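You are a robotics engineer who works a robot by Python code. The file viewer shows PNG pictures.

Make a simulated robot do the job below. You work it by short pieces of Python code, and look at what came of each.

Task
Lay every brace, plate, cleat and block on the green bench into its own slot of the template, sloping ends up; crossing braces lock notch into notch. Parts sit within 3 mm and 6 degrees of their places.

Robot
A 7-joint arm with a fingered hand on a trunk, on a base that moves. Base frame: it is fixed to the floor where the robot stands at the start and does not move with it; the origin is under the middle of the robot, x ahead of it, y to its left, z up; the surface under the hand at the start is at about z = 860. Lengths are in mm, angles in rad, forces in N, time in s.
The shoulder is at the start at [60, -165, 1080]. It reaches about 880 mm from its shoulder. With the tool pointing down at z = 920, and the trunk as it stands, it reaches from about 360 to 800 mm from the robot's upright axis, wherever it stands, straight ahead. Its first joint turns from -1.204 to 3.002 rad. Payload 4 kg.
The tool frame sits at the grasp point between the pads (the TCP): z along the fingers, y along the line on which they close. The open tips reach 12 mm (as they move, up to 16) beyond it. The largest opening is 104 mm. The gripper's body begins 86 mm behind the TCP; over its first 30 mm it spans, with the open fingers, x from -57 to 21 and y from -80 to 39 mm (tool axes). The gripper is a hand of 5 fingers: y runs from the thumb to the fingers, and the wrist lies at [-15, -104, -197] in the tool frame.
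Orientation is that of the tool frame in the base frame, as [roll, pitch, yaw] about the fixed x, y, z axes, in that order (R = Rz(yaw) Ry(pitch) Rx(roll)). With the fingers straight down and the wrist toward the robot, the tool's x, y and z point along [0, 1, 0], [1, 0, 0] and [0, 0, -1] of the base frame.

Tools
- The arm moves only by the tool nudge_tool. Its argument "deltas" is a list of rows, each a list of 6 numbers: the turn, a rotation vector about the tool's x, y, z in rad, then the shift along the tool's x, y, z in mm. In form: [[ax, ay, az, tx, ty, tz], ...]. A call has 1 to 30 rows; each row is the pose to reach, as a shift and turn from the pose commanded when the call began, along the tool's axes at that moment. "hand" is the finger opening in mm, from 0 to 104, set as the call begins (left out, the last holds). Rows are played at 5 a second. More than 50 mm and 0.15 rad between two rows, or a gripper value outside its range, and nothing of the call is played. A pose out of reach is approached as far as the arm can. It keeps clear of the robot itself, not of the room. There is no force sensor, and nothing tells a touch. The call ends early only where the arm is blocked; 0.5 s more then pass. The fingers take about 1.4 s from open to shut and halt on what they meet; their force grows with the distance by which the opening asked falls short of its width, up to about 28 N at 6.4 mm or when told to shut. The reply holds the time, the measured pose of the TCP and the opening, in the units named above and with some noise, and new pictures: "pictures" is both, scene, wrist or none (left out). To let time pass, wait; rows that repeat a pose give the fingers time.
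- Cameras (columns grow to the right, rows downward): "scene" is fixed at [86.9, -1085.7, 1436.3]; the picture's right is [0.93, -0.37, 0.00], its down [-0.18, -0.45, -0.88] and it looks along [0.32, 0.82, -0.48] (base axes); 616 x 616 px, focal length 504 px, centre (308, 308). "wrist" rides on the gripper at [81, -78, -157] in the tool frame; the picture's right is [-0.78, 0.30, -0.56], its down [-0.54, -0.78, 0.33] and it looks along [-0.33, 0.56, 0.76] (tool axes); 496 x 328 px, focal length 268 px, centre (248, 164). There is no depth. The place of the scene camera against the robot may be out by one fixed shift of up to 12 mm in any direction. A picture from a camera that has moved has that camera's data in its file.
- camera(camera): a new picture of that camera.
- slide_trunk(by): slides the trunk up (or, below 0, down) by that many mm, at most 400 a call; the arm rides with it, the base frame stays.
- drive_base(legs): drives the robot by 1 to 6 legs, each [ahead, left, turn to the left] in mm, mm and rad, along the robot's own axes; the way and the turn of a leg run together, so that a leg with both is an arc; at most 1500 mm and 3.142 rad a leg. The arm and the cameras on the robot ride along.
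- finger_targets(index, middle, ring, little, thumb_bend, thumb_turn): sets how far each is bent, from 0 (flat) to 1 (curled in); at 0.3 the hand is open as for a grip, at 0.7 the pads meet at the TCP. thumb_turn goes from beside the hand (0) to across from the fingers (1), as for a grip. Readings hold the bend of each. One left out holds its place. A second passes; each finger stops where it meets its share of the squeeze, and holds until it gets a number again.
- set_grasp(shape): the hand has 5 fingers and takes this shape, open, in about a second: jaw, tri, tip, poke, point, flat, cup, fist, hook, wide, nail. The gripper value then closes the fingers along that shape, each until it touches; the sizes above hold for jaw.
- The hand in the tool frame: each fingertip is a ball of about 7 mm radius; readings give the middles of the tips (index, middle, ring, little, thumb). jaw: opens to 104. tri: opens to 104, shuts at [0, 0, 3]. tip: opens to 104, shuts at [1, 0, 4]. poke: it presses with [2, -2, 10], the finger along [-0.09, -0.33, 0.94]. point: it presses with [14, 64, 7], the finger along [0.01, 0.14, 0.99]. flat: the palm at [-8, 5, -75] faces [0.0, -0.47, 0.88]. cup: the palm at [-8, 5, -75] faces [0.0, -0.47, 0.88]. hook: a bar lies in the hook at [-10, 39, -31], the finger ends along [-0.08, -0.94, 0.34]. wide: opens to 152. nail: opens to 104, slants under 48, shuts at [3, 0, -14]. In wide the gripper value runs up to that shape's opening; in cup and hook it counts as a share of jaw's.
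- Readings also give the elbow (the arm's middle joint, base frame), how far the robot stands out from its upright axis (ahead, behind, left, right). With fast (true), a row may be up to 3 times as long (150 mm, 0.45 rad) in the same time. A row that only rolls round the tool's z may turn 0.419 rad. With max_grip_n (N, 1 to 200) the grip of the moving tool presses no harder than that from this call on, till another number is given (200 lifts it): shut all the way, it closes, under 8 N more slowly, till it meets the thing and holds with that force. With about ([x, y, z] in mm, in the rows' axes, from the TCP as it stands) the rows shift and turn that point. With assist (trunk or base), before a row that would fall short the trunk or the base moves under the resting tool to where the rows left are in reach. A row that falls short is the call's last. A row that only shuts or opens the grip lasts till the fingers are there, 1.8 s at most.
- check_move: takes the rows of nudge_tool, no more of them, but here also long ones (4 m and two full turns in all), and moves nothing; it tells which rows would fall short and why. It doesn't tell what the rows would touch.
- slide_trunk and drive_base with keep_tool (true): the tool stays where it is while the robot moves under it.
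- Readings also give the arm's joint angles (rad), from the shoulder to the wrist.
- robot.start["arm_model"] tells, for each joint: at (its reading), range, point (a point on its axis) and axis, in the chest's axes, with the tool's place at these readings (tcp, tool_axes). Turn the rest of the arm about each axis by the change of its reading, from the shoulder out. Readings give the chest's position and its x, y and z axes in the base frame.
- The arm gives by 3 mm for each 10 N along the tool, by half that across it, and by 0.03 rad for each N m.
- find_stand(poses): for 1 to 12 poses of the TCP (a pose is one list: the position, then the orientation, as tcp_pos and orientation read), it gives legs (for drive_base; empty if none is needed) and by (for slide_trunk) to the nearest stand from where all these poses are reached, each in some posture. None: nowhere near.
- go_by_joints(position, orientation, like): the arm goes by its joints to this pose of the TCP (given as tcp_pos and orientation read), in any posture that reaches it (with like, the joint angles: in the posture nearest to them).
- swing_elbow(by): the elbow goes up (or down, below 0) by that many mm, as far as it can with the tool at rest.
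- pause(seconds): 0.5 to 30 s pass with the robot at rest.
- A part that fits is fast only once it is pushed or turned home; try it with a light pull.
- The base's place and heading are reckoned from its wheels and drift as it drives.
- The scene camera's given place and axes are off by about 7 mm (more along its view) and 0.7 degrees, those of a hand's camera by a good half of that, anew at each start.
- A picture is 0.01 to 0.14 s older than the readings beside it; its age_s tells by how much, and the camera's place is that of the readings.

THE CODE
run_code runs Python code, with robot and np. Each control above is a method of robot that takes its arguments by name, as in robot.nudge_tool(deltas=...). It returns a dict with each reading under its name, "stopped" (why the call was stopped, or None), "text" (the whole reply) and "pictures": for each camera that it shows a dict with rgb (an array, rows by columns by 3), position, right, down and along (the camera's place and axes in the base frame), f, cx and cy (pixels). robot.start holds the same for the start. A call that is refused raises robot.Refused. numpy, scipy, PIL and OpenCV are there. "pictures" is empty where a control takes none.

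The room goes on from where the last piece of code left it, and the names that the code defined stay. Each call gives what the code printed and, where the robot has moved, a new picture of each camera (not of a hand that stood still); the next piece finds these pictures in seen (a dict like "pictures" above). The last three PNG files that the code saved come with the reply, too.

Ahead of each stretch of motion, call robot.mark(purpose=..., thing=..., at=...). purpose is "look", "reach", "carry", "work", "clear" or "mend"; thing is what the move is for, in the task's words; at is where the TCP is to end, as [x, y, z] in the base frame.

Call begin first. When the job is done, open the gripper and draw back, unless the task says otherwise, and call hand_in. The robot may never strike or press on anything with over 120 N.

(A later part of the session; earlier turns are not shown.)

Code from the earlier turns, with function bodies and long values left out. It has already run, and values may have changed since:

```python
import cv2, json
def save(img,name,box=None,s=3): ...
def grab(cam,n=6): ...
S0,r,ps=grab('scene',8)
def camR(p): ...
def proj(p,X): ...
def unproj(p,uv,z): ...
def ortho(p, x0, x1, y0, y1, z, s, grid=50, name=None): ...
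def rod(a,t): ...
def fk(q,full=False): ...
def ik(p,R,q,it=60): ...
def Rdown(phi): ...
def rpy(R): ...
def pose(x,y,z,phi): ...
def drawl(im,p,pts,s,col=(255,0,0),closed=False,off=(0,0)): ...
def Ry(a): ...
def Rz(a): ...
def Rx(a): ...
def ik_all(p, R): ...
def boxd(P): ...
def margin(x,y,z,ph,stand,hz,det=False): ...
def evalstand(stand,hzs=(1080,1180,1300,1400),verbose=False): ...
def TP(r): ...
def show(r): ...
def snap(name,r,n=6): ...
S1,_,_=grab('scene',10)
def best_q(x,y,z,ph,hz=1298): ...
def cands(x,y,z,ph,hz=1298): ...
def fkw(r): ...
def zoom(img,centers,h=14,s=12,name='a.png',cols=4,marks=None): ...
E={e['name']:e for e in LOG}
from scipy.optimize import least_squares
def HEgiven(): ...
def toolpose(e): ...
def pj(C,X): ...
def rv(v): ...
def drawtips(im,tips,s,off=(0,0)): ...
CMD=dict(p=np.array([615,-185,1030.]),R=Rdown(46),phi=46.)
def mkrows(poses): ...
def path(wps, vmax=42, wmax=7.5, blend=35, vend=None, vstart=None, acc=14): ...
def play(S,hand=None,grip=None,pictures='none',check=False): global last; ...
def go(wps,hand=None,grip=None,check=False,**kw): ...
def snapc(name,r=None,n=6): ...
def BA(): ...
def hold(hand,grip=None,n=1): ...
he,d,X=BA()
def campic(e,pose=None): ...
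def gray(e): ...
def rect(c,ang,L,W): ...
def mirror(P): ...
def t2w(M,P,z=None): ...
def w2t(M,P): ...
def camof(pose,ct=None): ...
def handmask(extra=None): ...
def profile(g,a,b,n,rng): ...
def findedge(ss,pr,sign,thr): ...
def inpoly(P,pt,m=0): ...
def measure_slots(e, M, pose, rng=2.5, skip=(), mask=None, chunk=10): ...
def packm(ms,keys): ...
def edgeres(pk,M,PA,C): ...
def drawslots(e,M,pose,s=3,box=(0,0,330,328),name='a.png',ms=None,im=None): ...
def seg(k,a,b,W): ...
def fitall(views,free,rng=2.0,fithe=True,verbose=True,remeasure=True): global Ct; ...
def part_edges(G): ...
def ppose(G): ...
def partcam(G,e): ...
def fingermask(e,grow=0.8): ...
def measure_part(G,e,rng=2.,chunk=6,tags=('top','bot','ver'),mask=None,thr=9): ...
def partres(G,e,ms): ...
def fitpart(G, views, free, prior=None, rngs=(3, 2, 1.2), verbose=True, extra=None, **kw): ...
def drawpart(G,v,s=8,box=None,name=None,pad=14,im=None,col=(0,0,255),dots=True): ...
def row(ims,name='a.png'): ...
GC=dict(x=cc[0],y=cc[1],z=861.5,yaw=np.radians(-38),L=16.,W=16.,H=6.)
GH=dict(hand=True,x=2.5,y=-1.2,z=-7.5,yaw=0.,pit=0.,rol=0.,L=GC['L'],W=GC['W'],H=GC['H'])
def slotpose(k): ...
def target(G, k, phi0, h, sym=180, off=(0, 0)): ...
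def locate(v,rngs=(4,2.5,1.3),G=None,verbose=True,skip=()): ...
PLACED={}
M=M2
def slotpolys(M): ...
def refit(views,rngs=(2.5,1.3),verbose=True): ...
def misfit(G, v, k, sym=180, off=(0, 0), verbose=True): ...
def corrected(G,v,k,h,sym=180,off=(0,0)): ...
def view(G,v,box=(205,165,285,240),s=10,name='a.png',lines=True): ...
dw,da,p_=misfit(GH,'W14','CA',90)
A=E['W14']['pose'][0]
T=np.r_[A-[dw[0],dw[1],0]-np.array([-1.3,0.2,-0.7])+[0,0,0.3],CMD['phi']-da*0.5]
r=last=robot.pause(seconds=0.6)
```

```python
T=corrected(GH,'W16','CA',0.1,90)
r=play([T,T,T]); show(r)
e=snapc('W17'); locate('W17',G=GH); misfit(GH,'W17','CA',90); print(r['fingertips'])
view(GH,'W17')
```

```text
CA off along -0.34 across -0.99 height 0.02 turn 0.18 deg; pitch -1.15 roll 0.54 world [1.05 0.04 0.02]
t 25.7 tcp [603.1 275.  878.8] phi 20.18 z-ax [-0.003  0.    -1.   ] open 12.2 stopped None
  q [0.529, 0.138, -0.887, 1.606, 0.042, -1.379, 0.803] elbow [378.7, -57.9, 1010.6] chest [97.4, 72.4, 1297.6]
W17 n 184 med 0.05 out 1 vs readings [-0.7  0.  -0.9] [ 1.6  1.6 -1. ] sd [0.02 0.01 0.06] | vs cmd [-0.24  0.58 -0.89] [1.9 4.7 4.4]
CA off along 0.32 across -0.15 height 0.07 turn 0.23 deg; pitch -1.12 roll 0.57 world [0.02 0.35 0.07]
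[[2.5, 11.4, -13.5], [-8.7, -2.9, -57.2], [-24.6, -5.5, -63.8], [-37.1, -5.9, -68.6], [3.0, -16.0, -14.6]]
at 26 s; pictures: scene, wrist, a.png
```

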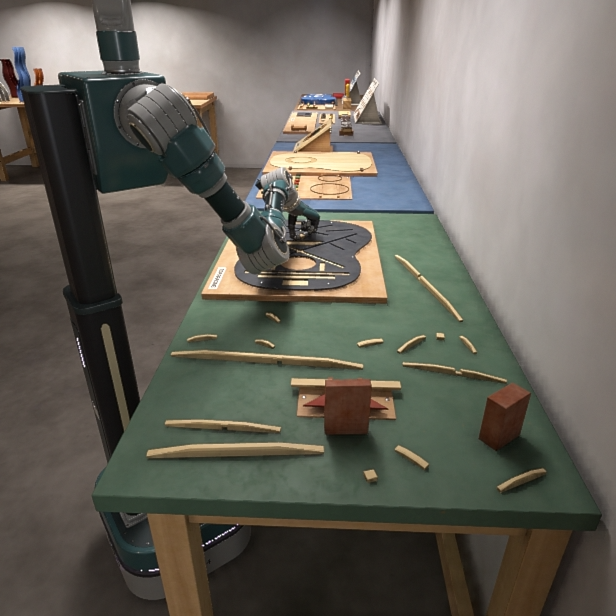

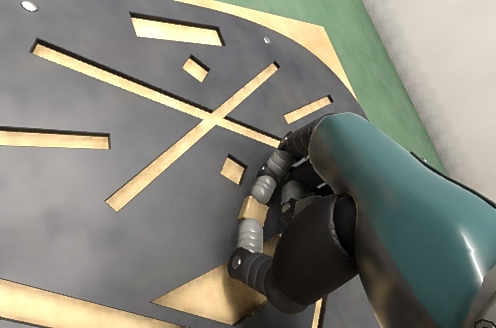

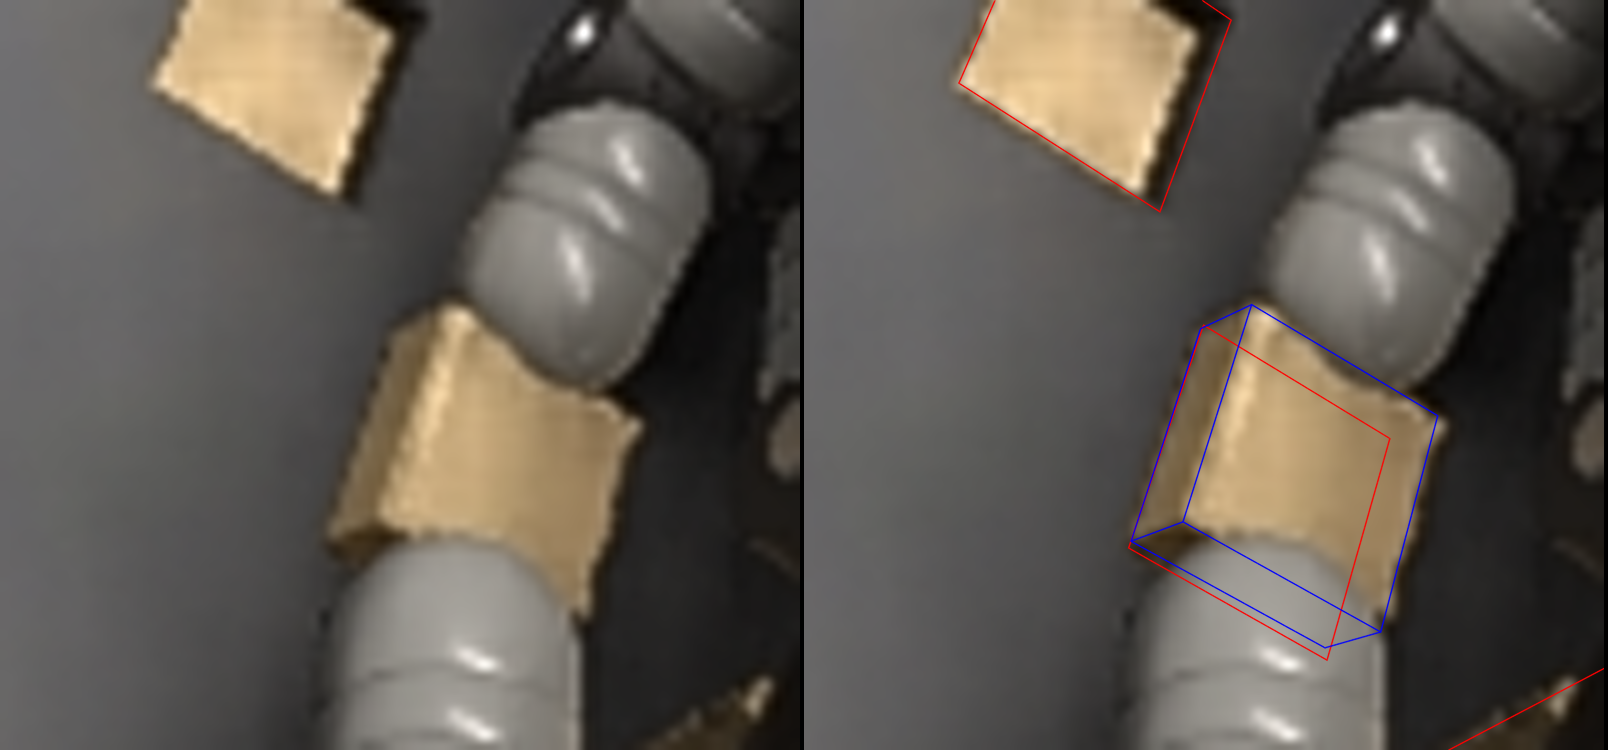

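```python
T=corrected(GH,'W17','CA',-0.2,90); T[3]=CMD['phi']
r=play([T,T,T])
e=snapc('W18'); locate('W18',G=GH); dw,da,_=misfit(GH,'W18','CA',90)
if np.abs(dw[:2]).max()<0.35:
    robot.mark(purpose='clear',thing='cleat',at=list(map(float,CMD['p'])))
    r=hold(24,n=1); e=snapc('W19'); locate('W19',G=GH); view(GH,'W19')
else: view(GH,'W18')
```

```text
CA off along 0.32 across -0.15 height 0.07 turn 0.23 deg; pitch -1.12 roll 0.57 world [0.02 0.35 0.07]
W18 n 184 med 0.05 out 0 vs readings [-0.6  0.1 -1. ] [ 1.5  1.3 -1.1] sd [0.02 0.01 0.06] | vs cmd [-0.13  0.9  -0.64] [1.7 4.2 4.3]
CA off along 0.26 across -0.21 height 0.05 turn 0.23 deg; pitch -1.14 roll 0.55 world [0.11 0.32 0.05]
t 27.9 tcp [603.3 274.8 878.8] phi 20.18 z-ax [-0.003  0.    -1.   ] open 25.5 stopped None
  q [0.529, 0.14, -0.885, 1.606, 0.042, -1.379, 0.803] elbow [376.6, -59.8, 1012.9] chest [97.4, 72.4, 1297.6]
  tips [[3.7, 17.6, -13.9], [-8.6, -4.2, -49.0], [-25.0, -7.7, -56.9], [-35.7, -8.1, -64.2], [2.3, -21.8, -14.8]] [0.72, 0.94, 0.96, 0.97, 0.5, 1.0]
W19 n 185 med 0.04 out 1 vs readings [-0.7  0.  -1. ] [ 1.3  1.9 -1.2] sd [0.02 0.01 0.06] | vs cmd [-0.03  0.74 -0.68] [1.3 5.1 4. ]
at 28 s; pictures: scene, wrist, a.png
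```

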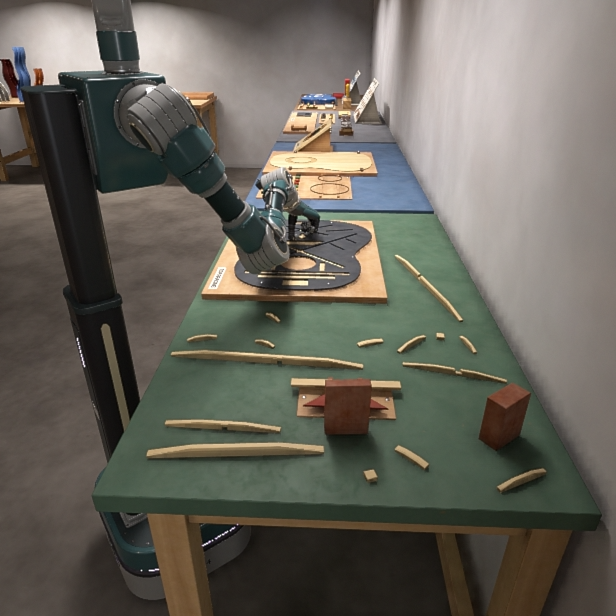

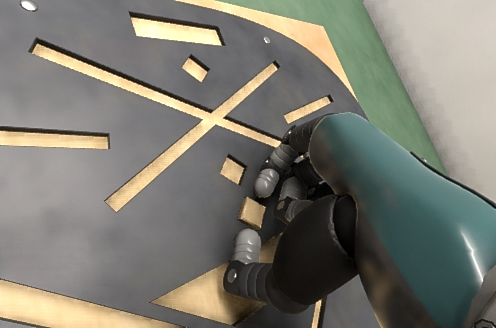

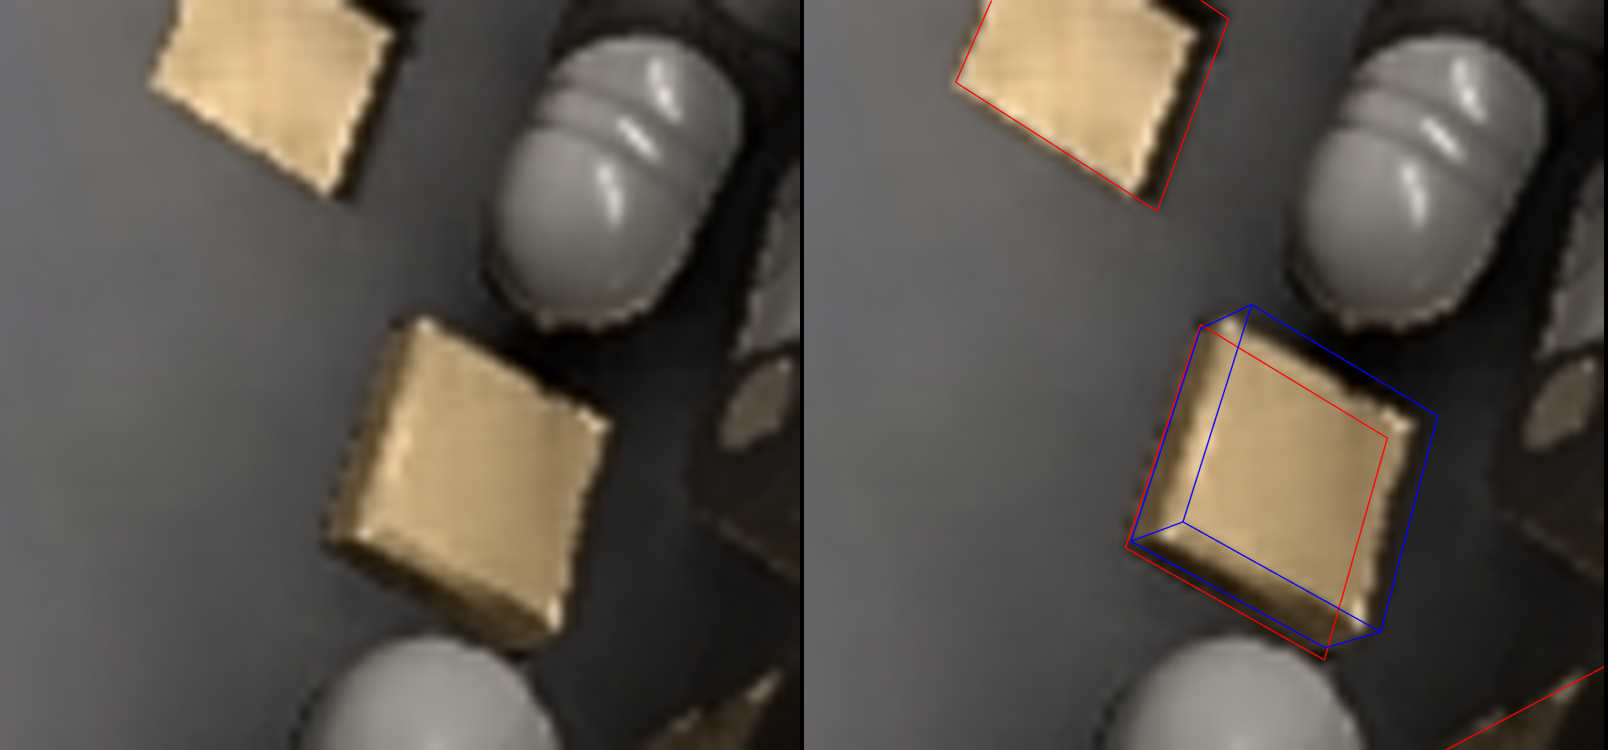

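```python
def seated(G,k,views,sym=180,off=(0,0),lat=0.25,tags=('top',),free=None,**kw):
    c,ang=slotpose(k); H={a:b for a,b in G.items() if a not in('hand','_ms')}; c=c+Rz(np.radians(ang))@np.r_[off,0]
    if G.get('hand'):
        R=E[views[0]]['pose'][1]@ppose(G)[1]; a=np.degrees(np.arctan2(R[1,0],R[0,0]))
    else: a=np.degrees(G['yaw'])
    a=ang+np.round((a-ang)/sym)*sym
    H.update(x=c[0],y=c[1],z=M['zt']-4,yaw=np.radians(a),pit=0.,rol=0.)
    fr=dict(x=lat,y=lat,z=3,yaw=0.6/max(G.get('L',100),20),pit=.1,rol=.1 if G['W']>14 else .03); fr.update(free or {})
    fitpart(H,views,fr,tags=tags,**kw); misfit(H,views[0],k,sym,off); return H
H=seated(GH,'CA',['W19'],90,chunk=3)
view(H,'W19',s=8)
```

```text
n 30 med 0.08 out 3 | x 603.10(0.22) y 276.25(0.13) z 881.48(0.30) yaw 112.43(0.48)deg pit 0.37(0.54)deg rol 1.04(0.55)deg
CA off along 0.04 across -0.11 height -2.98 turn 1.46 deg; pitch -0.37 roll 1.04 world [ 0.09  0.08 -2.98]
at 28 s; pictures: a.png
```

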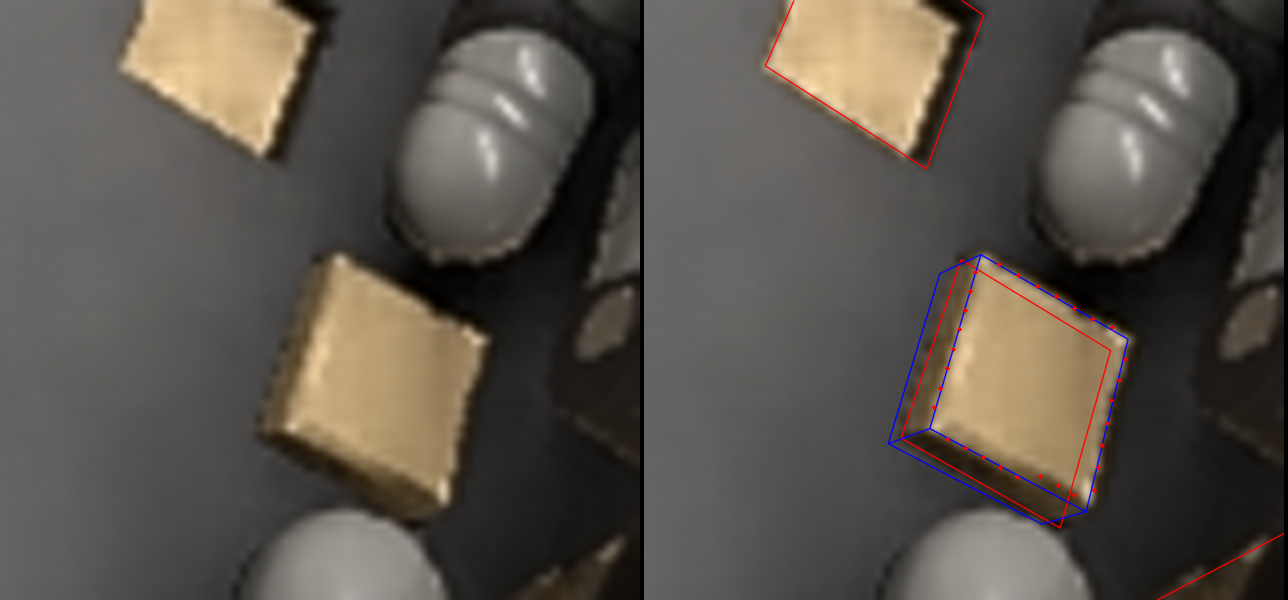

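```python
PLACED['CA']=H
ZB=858.8
G2=dict(x=690.,y=-331.5,z=ZB,yaw=np.radians(-24),L=16.,W=16.,H=6.3)
fitpart(G2,['W1n'],dict(x=4,y=4,yaw=.2),tags=('top',),chunk=3)
def gos(wps,hand=None,grip=None,settle=1,**kw):
    S=path(wps,**kw); S=np.vstack([S]+[S[-1:]]*settle)
    while len(S)>30:
        k=min(30,len(S)-6); r=play(S[:k],hand,grip); S=S[k:]
        if r['stopped']: show(r); return r
    r=play(S,hand,grip); show(r); return r
NAILC=np.array([2.0,0.3,0])
def grasp_xy(G,phi,c=None,along=0):
    c=NAILC if c is None else c
    return (np.array([G['x'],G['y'],0])+Rz(G['yaw'])@[along,0,0]-Rdown(phi)@c)[:2]
phi=np.degrees(G2['yaw'])+90; gx,gy=grasp_xy(G2,phi); print(gx,gy,phi)
robot.mark(purpose='reach',thing='cleat',at=[gx,gy,852.])
wp=[(CMD['p'][0],CMD['p'][1],950,CMD['phi']),(gx,gy,950,phi),(gx,gy,885,phi)]
go(wp,check=True,blend=60)
r=gos(wp,hand=27,blend=60)
e=snapc('C2a'); e['pose']=toolpose(e)
fitpart(G2,['C2a'],dict(x=4,y=4,z=0.5,yaw=.2,L=1,W=1,H=1),rngs=(5,3,1.3),chunk=3); drawpart(G2,'C2a',10,name='a.png');
```

```text
n 8 med 0.11 out 0 | x 692.79(0.26) y -332.84(0.23) yaw -29.07(3.38)deg
694.3951073577194 -334.07360189033665 60.927581662211054
every row is in reach
fingertips at the last pose, as now bent (base frame): [[701.0, -317.0, 899.0], [699.0, -341.0, 934.0], [713.0, -352.0, 942.0], [722.0, -359.0, 948.0], [682.0, -351.0, 900.0]]
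t 33.0 tcp [ 693.4 -334.6  884.4] phi 61.03 z-ax [-0.004  0.001 -1.   ] open 27.3 stopped None
  q [0.436, 1.028, -0.243, 0.833, 1.689, -1.306, -1.468] elbow [351.9, -331.9, 1143.6] chest [99.2, 67.0, 1297.8]
n 35 med 0.07 out 1 | x 692.74(0.35) y -331.02(0.11) z 858.80(0.50) yaw -30.48(0.49)deg L 15.83(0.12) W 15.69(0.11) H 6.56(0.33)
at 33 s; pictures: scene, wrist, a.png
```

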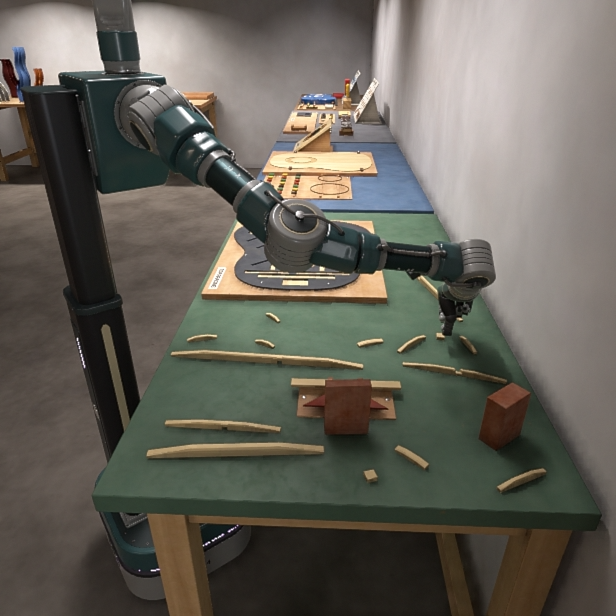

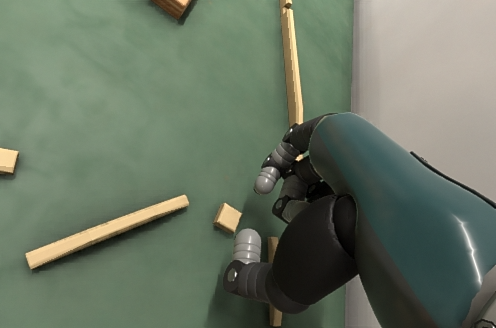

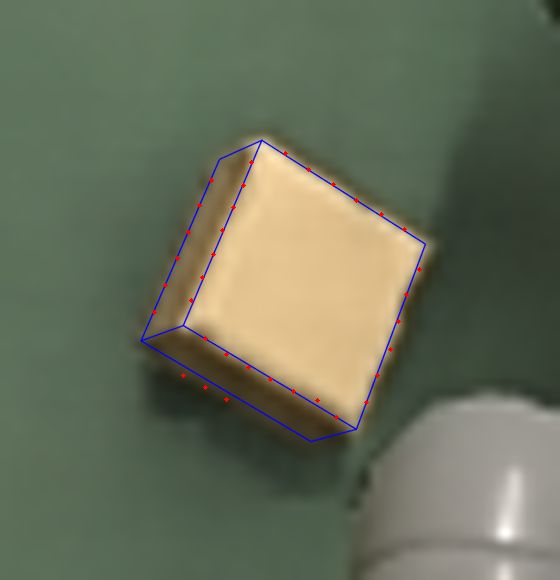

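```python
def descend_to(G,v,phi,z,c=None,along=0,hand=None):
    bias=E[v]['pose'][0]-E[v]['cmd'][0]; g=grasp_xy(G,phi,c,along)-bias[:2]
    return gos([(g[0],g[1],(CMD['p'][2]+z)/2,phi),(g[0],g[1],z,phi)],hand=hand,settle=0,vend=5,acc=8)
phi=np.degrees(G2['yaw'])+90
r=descend_to(G2,'C2a',phi,852.3)
e=snapc('C2b',n=3); e['pose']=toolpose(e)
r=hold(0,5,n=3)
e=snapc('C2c',n=3); e['pose']=toolpose(e)
def brace(a,b,v=None,**kw):
    if v is not None:
        cp=campic(E[v]); a=unproj(cp,a,ZB+kw.get('he',5)); b=unproj(cp,b,ZB+kw.get('he',5))
    a,b=np.array(a[:2],float),np.array(b[:2],float); c=(a+b)/2; d=b-a
    G=dict(x=c[0],y=c[1],z=ZB,yaw=float(np.arctan2(d[1],d[0])),L=float(np.linalg.norm(d))); G.update(kw); return G
GF5=brace((28,260),(187,200),'C2a',W=8.,H=10.,he=5.,r0=25.)
fitpart(GF5,['C2a'],dict(x=3,y=3,yaw=.1,L=4,W=1,H=3,he=2,r0=10))
crop=lambda v,box=(210,160,300,270),s=6: cv2.resize(E[v]['pic']['rgb'][box[1]:box[3],box[0]:box[2]],None,fx=s,fy=s,interpolation=cv2.INTER_CUBIC)
row([crop('C2b'),crop('C2c')]); drawpart(GF5,'C2a',7,(15,180,200,285),name='b.png');
```

```text
t 34.0 tcp [ 695.  -332.6  852.9] phi 59.83 z-ax [-0.005  0.002 -1.   ] open 27.6 stopped None
  q [0.456, 0.972, -0.25, 0.747, 1.669, -1.271, -1.518] elbow [359.8, -315.8, 1130.6] chest [99.0, 67.2, 1297.8]
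t 35.8 tcp [ 695.  -332.6  853.1] phi 59.71 z-ax [-0.005  0.002 -1.   ] open 11.7 stopped None
  q [0.456, 0.972, -0.25, 0.745, 1.667, -1.271, -1.518] elbow [359.8, -315.8, 1130.6] chest [99.0, 67.2, 1297.8]
  tips [[3.7, 11.3, -14.5], [-7.7, -4.1, -55.4], [-24.6, -6.8, -61.9], [-35.1, -7.4, -67.3], [2.1, -14.4, -15.1]] [0.74, 0.98, 1.0, 1.0, 0.5, 1.0]
n 54 med 0.07 out 8 | x 619.20(0.31) y -332.67(0.26) yaw 20.75(0.05)deg L 89.13(0.85) W 6.46(0.07) H 11.03(1.64) he 4.52(1.64) r0 28.33(2.65)
at 36 s; pictures: scene, wrist, a.png, b.png
```

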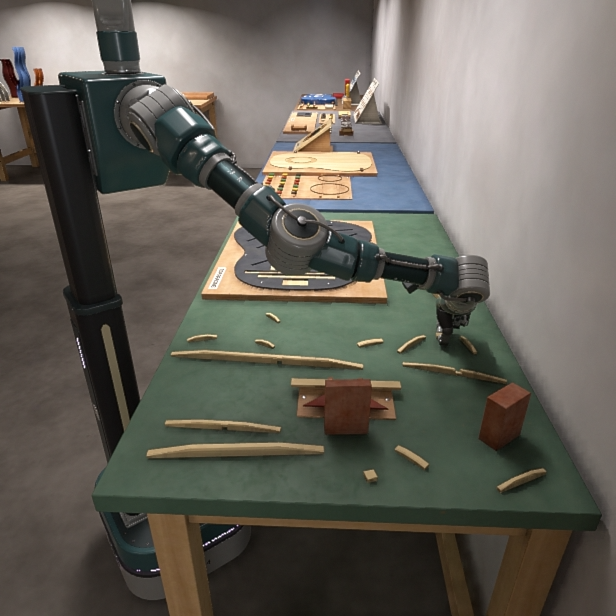

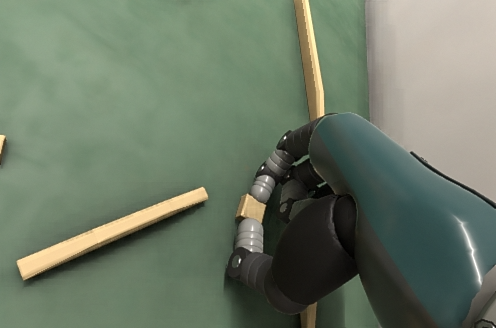

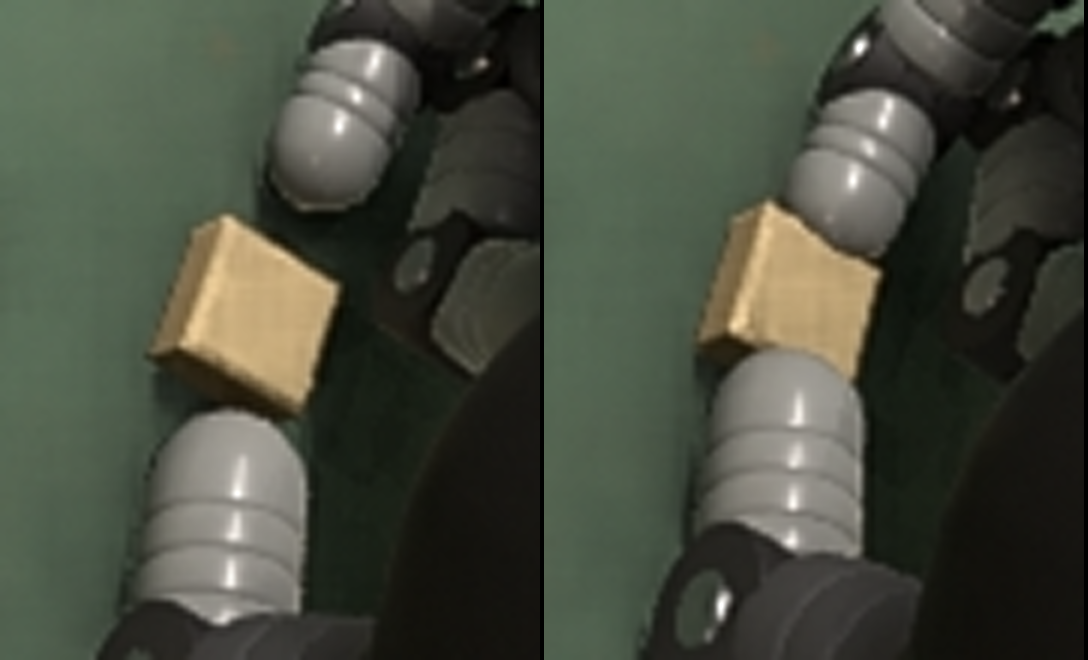

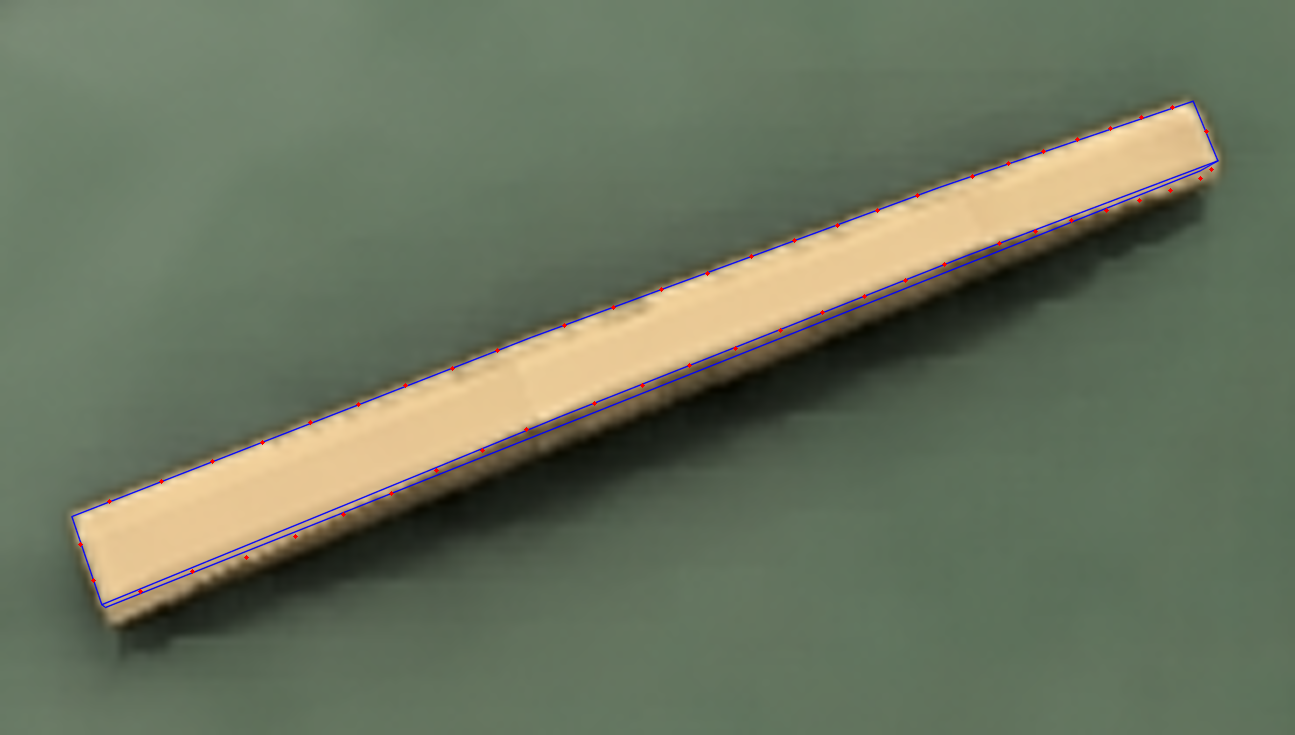

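```python
GH=dict(hand=True,x=2.4,y=0.9,z=-6.2,yaw=0.,pit=0.,rol=0.,L=16.,W=16.,H=6.3)
fitpart(GH,['C2c'],dict(x=3,y=3,z=0.2,yaw=.1,pit=.03,rol=.01),chunk=4)
def carry(T,zc=950,via=(),settle=2,blend=50,vmax=42,**kw):
    p=CMD['p']; wp=[(p[0],p[1],zc,CMD['phi'])]+list(via)+[(T[0],T[1],zc,T[3]),tuple(T)]
    return gos(wp,settle=settle,blend=blend,vstart=4,acc=9,vmax=vmax,**kw)
T=target(GH,'CB',21,6,90); print(T)
robot.mark(purpose='carry',thing='cleat',at=list(map(float,T[:3]-[0,0,6])))
r=carry(T,940)
e=snapc('C2d'); locate('C2d',G=GH)
fitpart(GH,['C2d'],dict(x=3,y=3,z=0.2,yaw=.1,pit=.03,rol=.01),chunk=4); misfit(GH,'C2d','CB',90)
view(GH,'C2d',s=8)
```

```text
n 21 med 0.04 out 0 | x 3.01(0.14) y 1.33(0.20) z -6.17(0.20) yaw 1.86(0.58)deg pit 0.93(0.59)deg rol 0.29(0.54)deg
[615.68476493 302.00455035 884.28095271  18.35046339]
t 41.5 tcp [617.1 302.3 885.8] phi 18.52 z-ax [-0.006 -0.002 -1.   ] open 10.9 stopped None
  q [0.585, 0.058, -0.883, 1.501, 0.021, -1.386, 0.819] elbow [381.6, -26.9, 1017.7] chest [97.7, 71.2, 1297.0]
C2d n 145 med 0.08 out 1 vs readings [-1.1 -0.5 -1.1] [-0.6 -1.1 -1.7] sd [0.06 0.02 0.12] | vs cmd [ 0.24 -0.28  0.18] [-2.1  4.1  1.5]
n 9 med 0.06 out 0 | x 2.78(0.17) y 4.16(0.42) z -6.18(0.20) yaw 2.71(1.11)deg pit -0.10(1.53)deg rol 0.31(0.57)deg
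CB off along -0.66 across -2.97 height 6.16 turn 0.94 deg; pitch 0.07 roll 0.58 world [3.01 0.4  6.16]
at 42 s; pictures: scene, wrist, a.png
```

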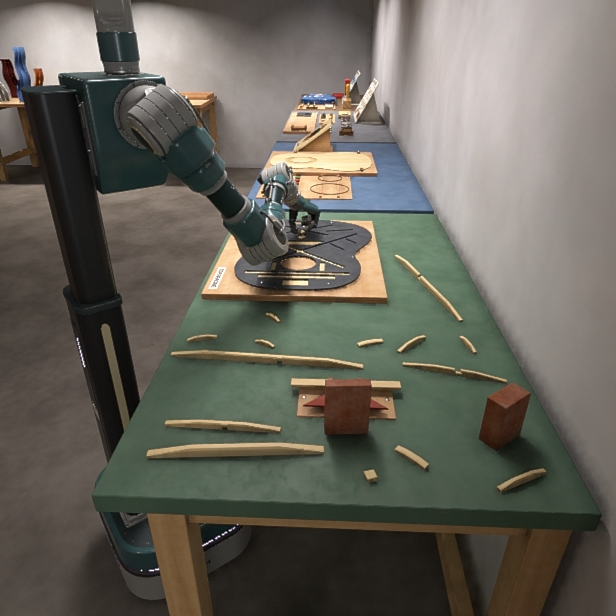

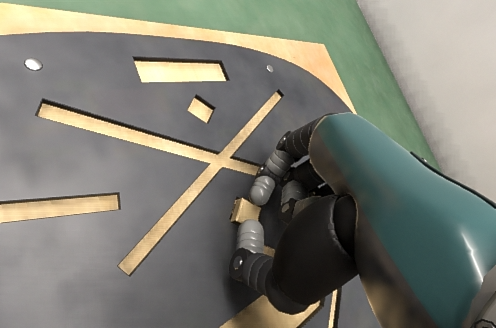

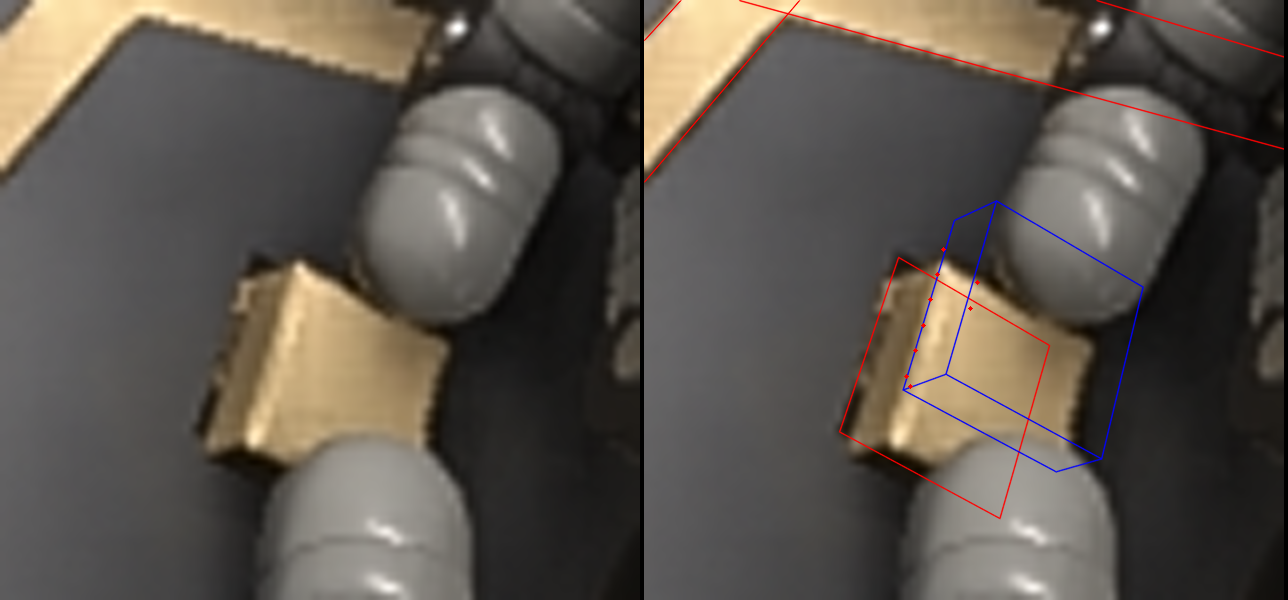

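```python
print(r['fingertips'])
pts={'t++':(300,258),'t-+':(451,345),'t+-':(251,447),'b+-':(205,450)}
uv=np.array([(205+a/8,165+b/8) for a,b in pts.values()])
def initpose(G,Q,uv,free):
    ks=list(free); p0=np.array([G[k] for k in ks])
    def f(x):
        H=dict(G); H.update(zip(ks,x)); return np.r_[((pj(partcam(H,e),Q)-uv)/0.5).ravel(),(x-p0)/np.array(list(free.values()))]
    s=least_squares(f,p0); G.update(zip(ks,map(float,s.x))); print(np.round(s.x,3),np.round(s.fun,1))
Q=np.array([[8,-8,6.3],[-8,-8,6.3],[8,8,6.3],[8,8,0]])
GH.update(x=3,y=0,z=-2,yaw=0,pit=0,rol=0)
initpose(GH,Q,uv,dict(x=5,y=5,z=8,yaw=.2,pit=.3,rol=.3))
fitpart(GH,['C2d'],dict(x=3,y=3,z=4,yaw=.1,pit=.2,rol=.2),chunk=3,rngs=(1.5,1.2)); misfit(GH,'C2d','CB',90)
view(GH,'C2d',(215,175,275,235),s=12)
```

```text
[[3.6, 12.0, -14.6], [-7.7, -2.3, -57.6], [-24.8, -4.9, -64.3], [-36.0, -5.7, -68.6], [1.9, -13.8, -14.9]]
[ 4.687 -1.784 -4.115  0.077 -0.05  -0.041] [ 0.8  0.6 -0.3 -0.6 -0.5 -0.8 -0.   0.8  0.3 -0.4 -0.3  0.4 -0.2 -0.1]
n 24 med 0.09 out 0 | x 3.47(0.60) y -1.09(0.69) z -1.65(1.12) yaw 3.34(0.75)deg pit -0.55(0.72)deg rol -0.56(1.37)deg
CB off along 0.19 across 2.28 height 1.65 turn 1.57 deg; pitch 0.53 roll -0.30 world [-2.2  -0.61  1.65]
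at 42 s; pictures: a.png
```

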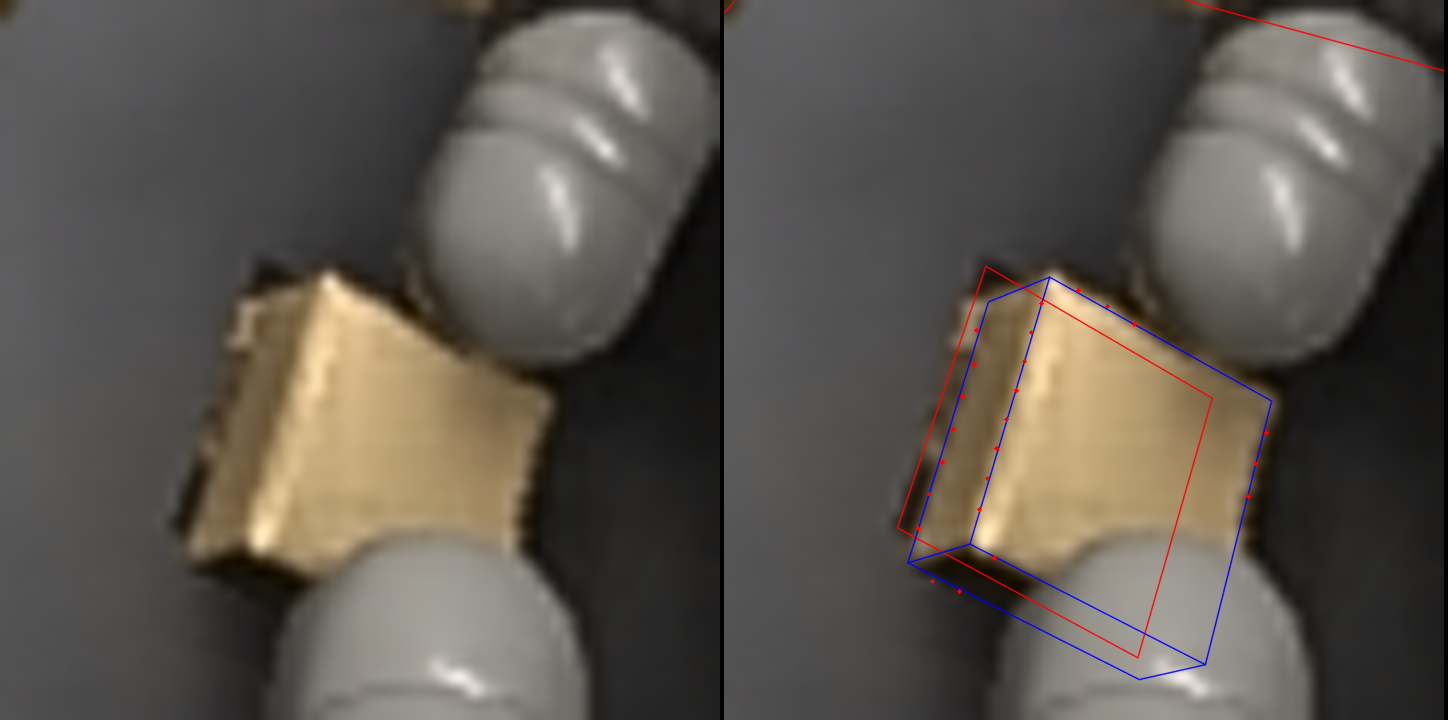

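```python
GH.update(z=-0.8,x=3.0,y=-0.67); fitpart(GH,['C2d'],dict(x=3,y=3,z=0.1,yaw=.1,pit=.1,rol=.02),chunk=3,rngs=(1.2,))
T=corrected(GH,'C2d','CB',0.3,90)
r=play([T,T,T]); show(r)
e=snapc('C2e'); locate('C2e',G=GH); fitpart(GH,['C2e'],dict(x=3,y=3,z=0.1,yaw=.1,pit=.1,rol=.02),chunk=3,rngs=(2,1.2)); misfit(GH,'C2e','CB',90)
view(GH,'C2e',(215,175,275,235),s=10)
```

```text
n 24 med 0.08 out 0 | x 3.02(0.10) y -0.63(0.14) z -0.80(0.10) yaw 3.23(0.65)deg pit -0.32(0.62)deg rol -0.85(0.80)deg
CB off along -0.27 across 1.84 height 0.81 turn 1.46 deg; pitch 0.29 roll -0.58 world [-1.63 -0.89  0.81]
t 42.2 tcp [618.5 302.1 882.6] phi 16.97 z-ax [-0.004 -0.002 -1.   ] open 10.4 stopped None
  q [0.592, 0.056, -0.895, 1.485, 0.014, -1.388, 0.853] elbow [385.9, -29.2, 1023.0] chest [98.4, 71.3, 1298.2]
C2e n 150 med 0.08 out 1 vs readings [-1.   0.2 -0.3] [-0.6  1.1 -1.9] sd [0.06 0.02 0.12] | vs cmd [ 0.67 -0.97 -1.34] [-2.   5.1 -0. ]
n 23 med 0.11 out 0 | x 3.06(0.11) y -0.55(0.17) z -0.80(0.10) yaw 4.70(0.69)deg pit 0.41(0.64)deg rol -0.42(0.85)deg
CB off along -0.76 across -0.26 height -1.23 turn 1.38 deg; pitch -0.41 roll -0.10 world [ 0.51 -0.63 -1.23]
at 42 s; pictures: scene, wrist, a.png
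```

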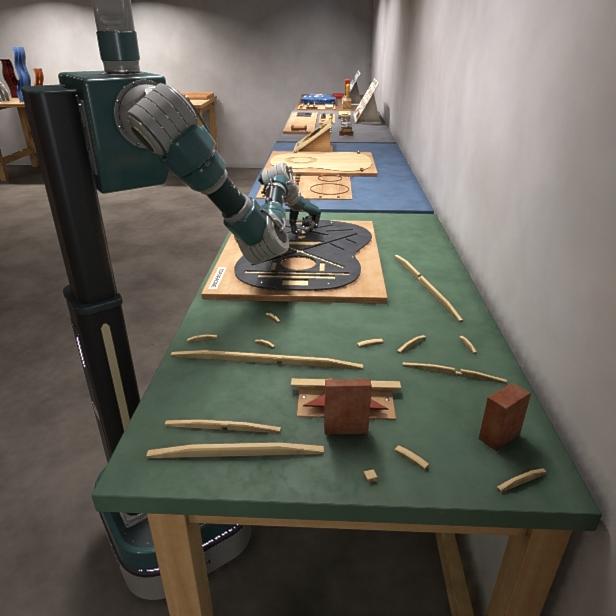

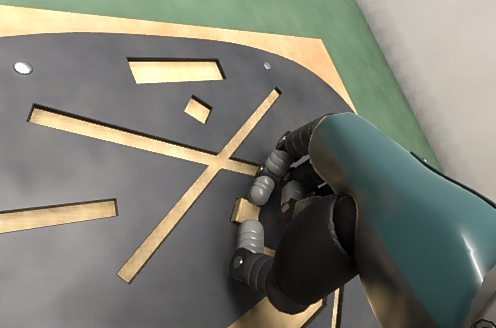

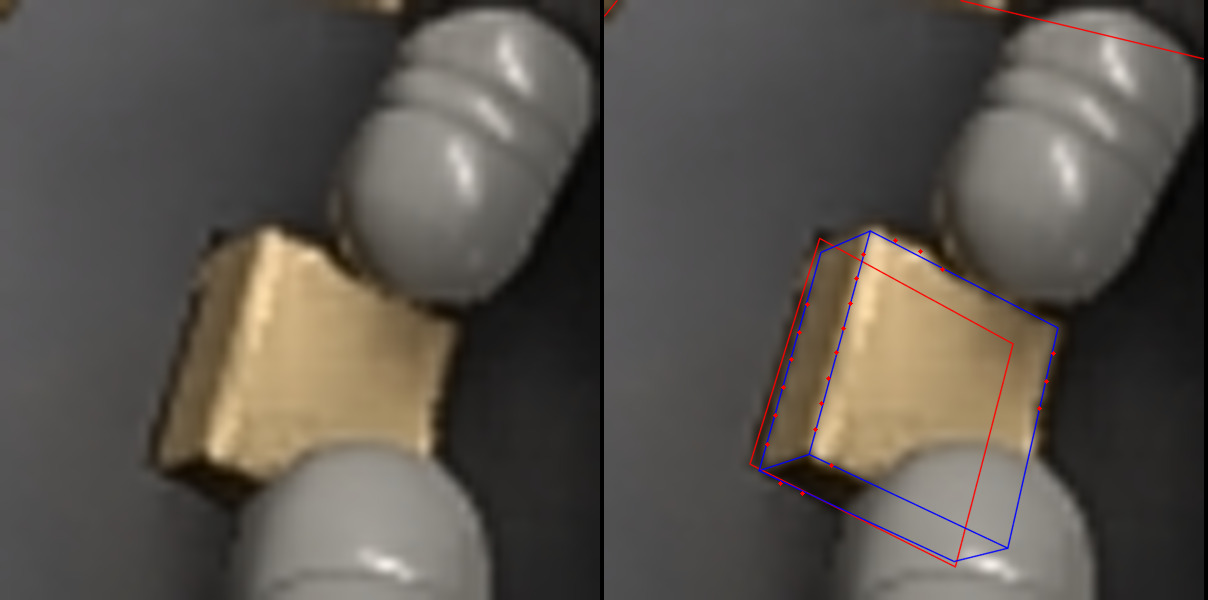

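```python
T=np.r_[CMD['p']+Rdown(CMD['phi'])@[0.2,0.3,0],CMD['phi']-0.5]
r=play([T-[0,0,1,0],T-[0,0,2.3,0],T-[0,0,2.3,0]]); show(r)
e=snapc('C2f'); locate('C2f',G=GH); GH.update(z=-2,x=3.75,y=-1.15); fitpart(GH,['C2f'],dict(x=3,y=3,z=0.1,yaw=.1,pit=.1,rol=.05),chunk=3,rngs=(3,2,1.2)); misfit(GH,'C2f','CB',90)
view(GH,'C2f',(215,175,275,235),s=10)
```

```text
t 43.1 tcp [618.4 302.6 879.4] phi 16.51 z-ax [ 0.001 -0.004 -1.   ] open 10.4 stopped None
  q [0.586, 0.052, -0.899, 1.478, -0.003, -1.384, 0.864] elbow [385.9, -24.7, 1023.7] chest [98.3, 71.3, 1298.3]
C2f n 150 med 0.08 out 1 vs readings [-0.4  0.4 -0. ] [-0.7 -0.5 -1.4] sd [0.06 0.01 0.11] | vs cmd [ 0.28 -0.72 -1.72] [-4.7 -1.9  0.1]
n 18 med 0.11 out 2 | x 3.92(0.13) y -1.11(0.18) z -1.99(0.10) yaw 4.67(0.84)deg pit -1.06(0.75)deg rol -0.60(1.09)deg
CB off along 0.69 across 0.19 height -2.73 turn 0.86 deg; pitch 0.77 roll -0.61 world [-0.42  0.58 -2.73]
at 43 s; pictures: scene, wrist, a.png
```

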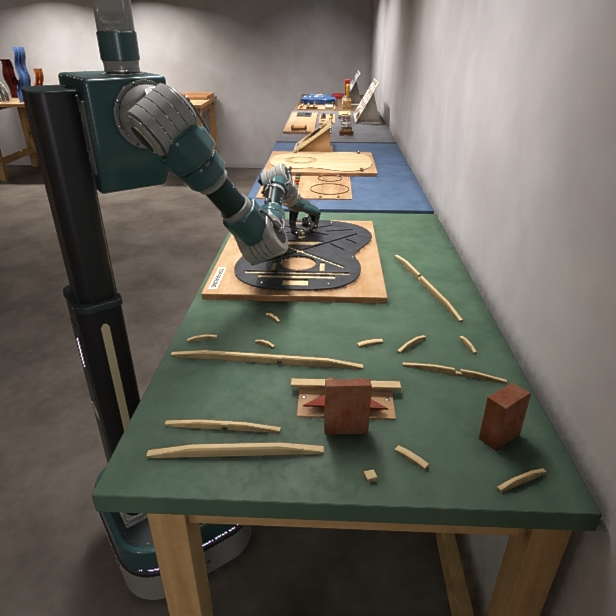

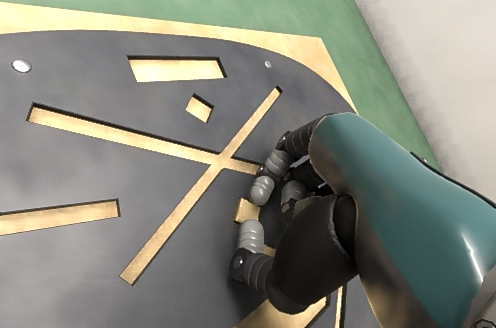

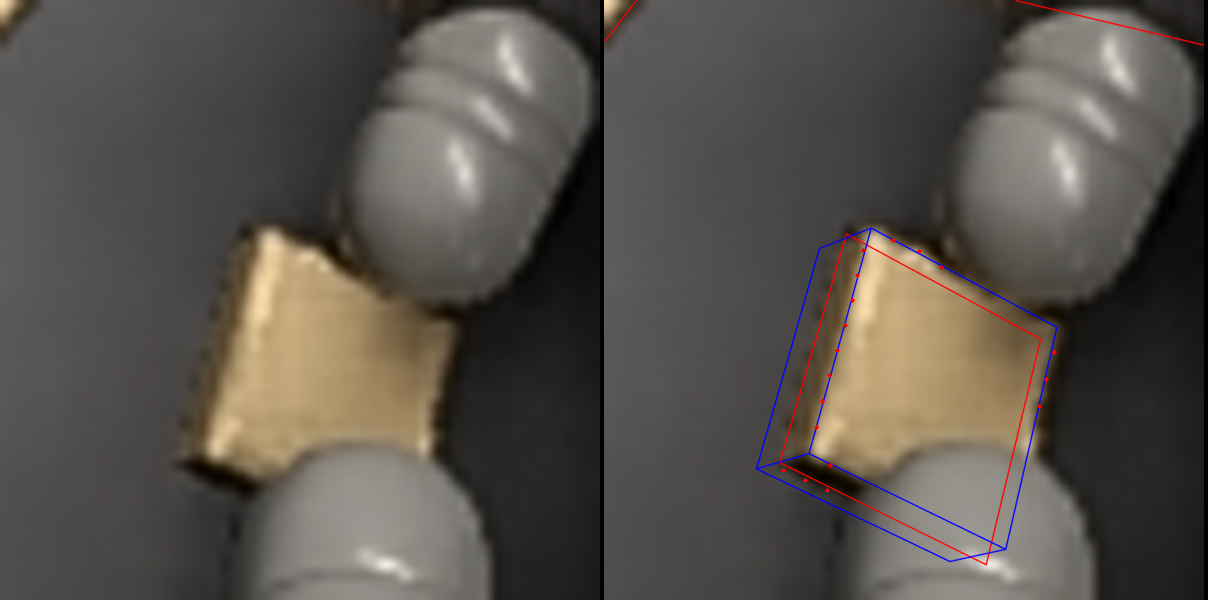

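```python
robot.mark(purpose='clear',thing='cleat',at=list(map(float,CMD['p'])))
r=hold(25,n=1); e=snapc('C2g'); locate('C2g',G=GH)
PLACED['CB']=seated(GH,'CB',['C2g'],90,chunk=3)
S=slotpolys(M); P3=[t2w(M,S['NB'][0]),t2w(M,S['NB'][1]),t2w(M,S['POP'][0]),t2w(M,S['POP'][1]),t2w(M,S['TB'][0]),t2w(M,S['TB'][1]),t2w(M,S['X1'][1:3].mean(0)),t2w(M,S['X1'][[0,3]].mean(0)),
  [GC['x'],GC['y'],865.3],[G2['x'],G2['y'],865.3],X['bc']]
ax=Rz(GF5['yaw'])[:,0]; c5=np.array([GF5['x'],GF5['y'],ZB+4.5]); P3+=[c5-ax*44.5,c5+ax*44.5]
UV=[(282.1,285.1),(308.4,285.5),(257.6,277.1),(335.1,278.9),(293.1,223.3),(316.1,223.9),(356.6,233.6),(251.5,264.9),proj(S0,[634,-198,865]),proj(S0,[691,-329,865]),(387,297.5),proj(S0,[577,-353,865]),proj(S0,[659,-320,865])]
P3=np.array(P3,float); UV=np.array(UV,float)
def scam(x):
    R=camR(S1)@rv(x[3:]); return dict(rgb=S1['rgb'],position=S1['position']+x[:3],right=R[:,0],down=R[:,1],along=R[:,2],f=S1['f'],cx=308.,cy=308.)
s=least_squares(lambda x: np.r_[(proj(scam(x),P3)-UV).ravel()/0.4,x[:3]/8,x[3:]/0.01],np.zeros(6),loss='soft_l1'); print(np.round(s.x,4),np.round(s.fun[:-6]*0.4,1))
SC=scam(s.x)
ortho(SC,50,760,-760,-80,ZB+5,2,grid=20,name='a.png'); row([crop('C2g',(215,175,275,235),8)],'b.png')
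```

```text
t 44.6 tcp [618.5 302.5 879.2] phi 16.51 z-ax [ 0.001 -0.004 -1.   ] open 23.9 stopped None
  q [0.586, 0.052, -0.899, 1.478, -0.003, -1.384, 0.864] elbow [385.9, -24.7, 1023.7] chest [98.3, 71.3, 1298.3]
  tips [[2.8, 18.5, -12.7], [-8.1, -4.5, -48.6], [-25.3, -6.8, -55.4], [-36.7, -8.2, -63.6], [1.6, -20.3, -14.4]] [0.71, 0.93, 0.95, 0.97, 0.5, 1.0]
C2g n 150 med 0.07 out 1 vs readings [-0.4  0.4 -0.1] [-0.6 -0.3 -1.6] sd [0.06 0.01 0.11] | vs cmd [ 0.31 -0.84 -1.96] [-4.6 -1.5 -0.2]
n 27 med 0.08 out 0 | x 616.10(0.21) y 305.34(0.14) z 880.85(0.30) yaw 110.06(0.46)deg pit 0.02(0.55)deg rol 0.88(0.57)deg
CB off along 0.02 across -0.12 height -3.61 turn -0.15 deg; pitch -0.02 roll 0.88 world [ 0.1   0.06 -3.61]
[-3.2782 -3.5381 10.4939 -0.0056 -0.0006 -0.0005] [ 0.2 -0.5 -0.5 -0.5 -0.2  0.2 -0.2 -0.1  0.1  0.1 -1.  -0.2  0.2  0.3  0.5  0.7  0.5  0.6  1.2  0.4 -0.  -0.6 -0.6 -0.3 -0.   0. ]
at 45 s; pictures: scene, wrist, a.png, b.png
```

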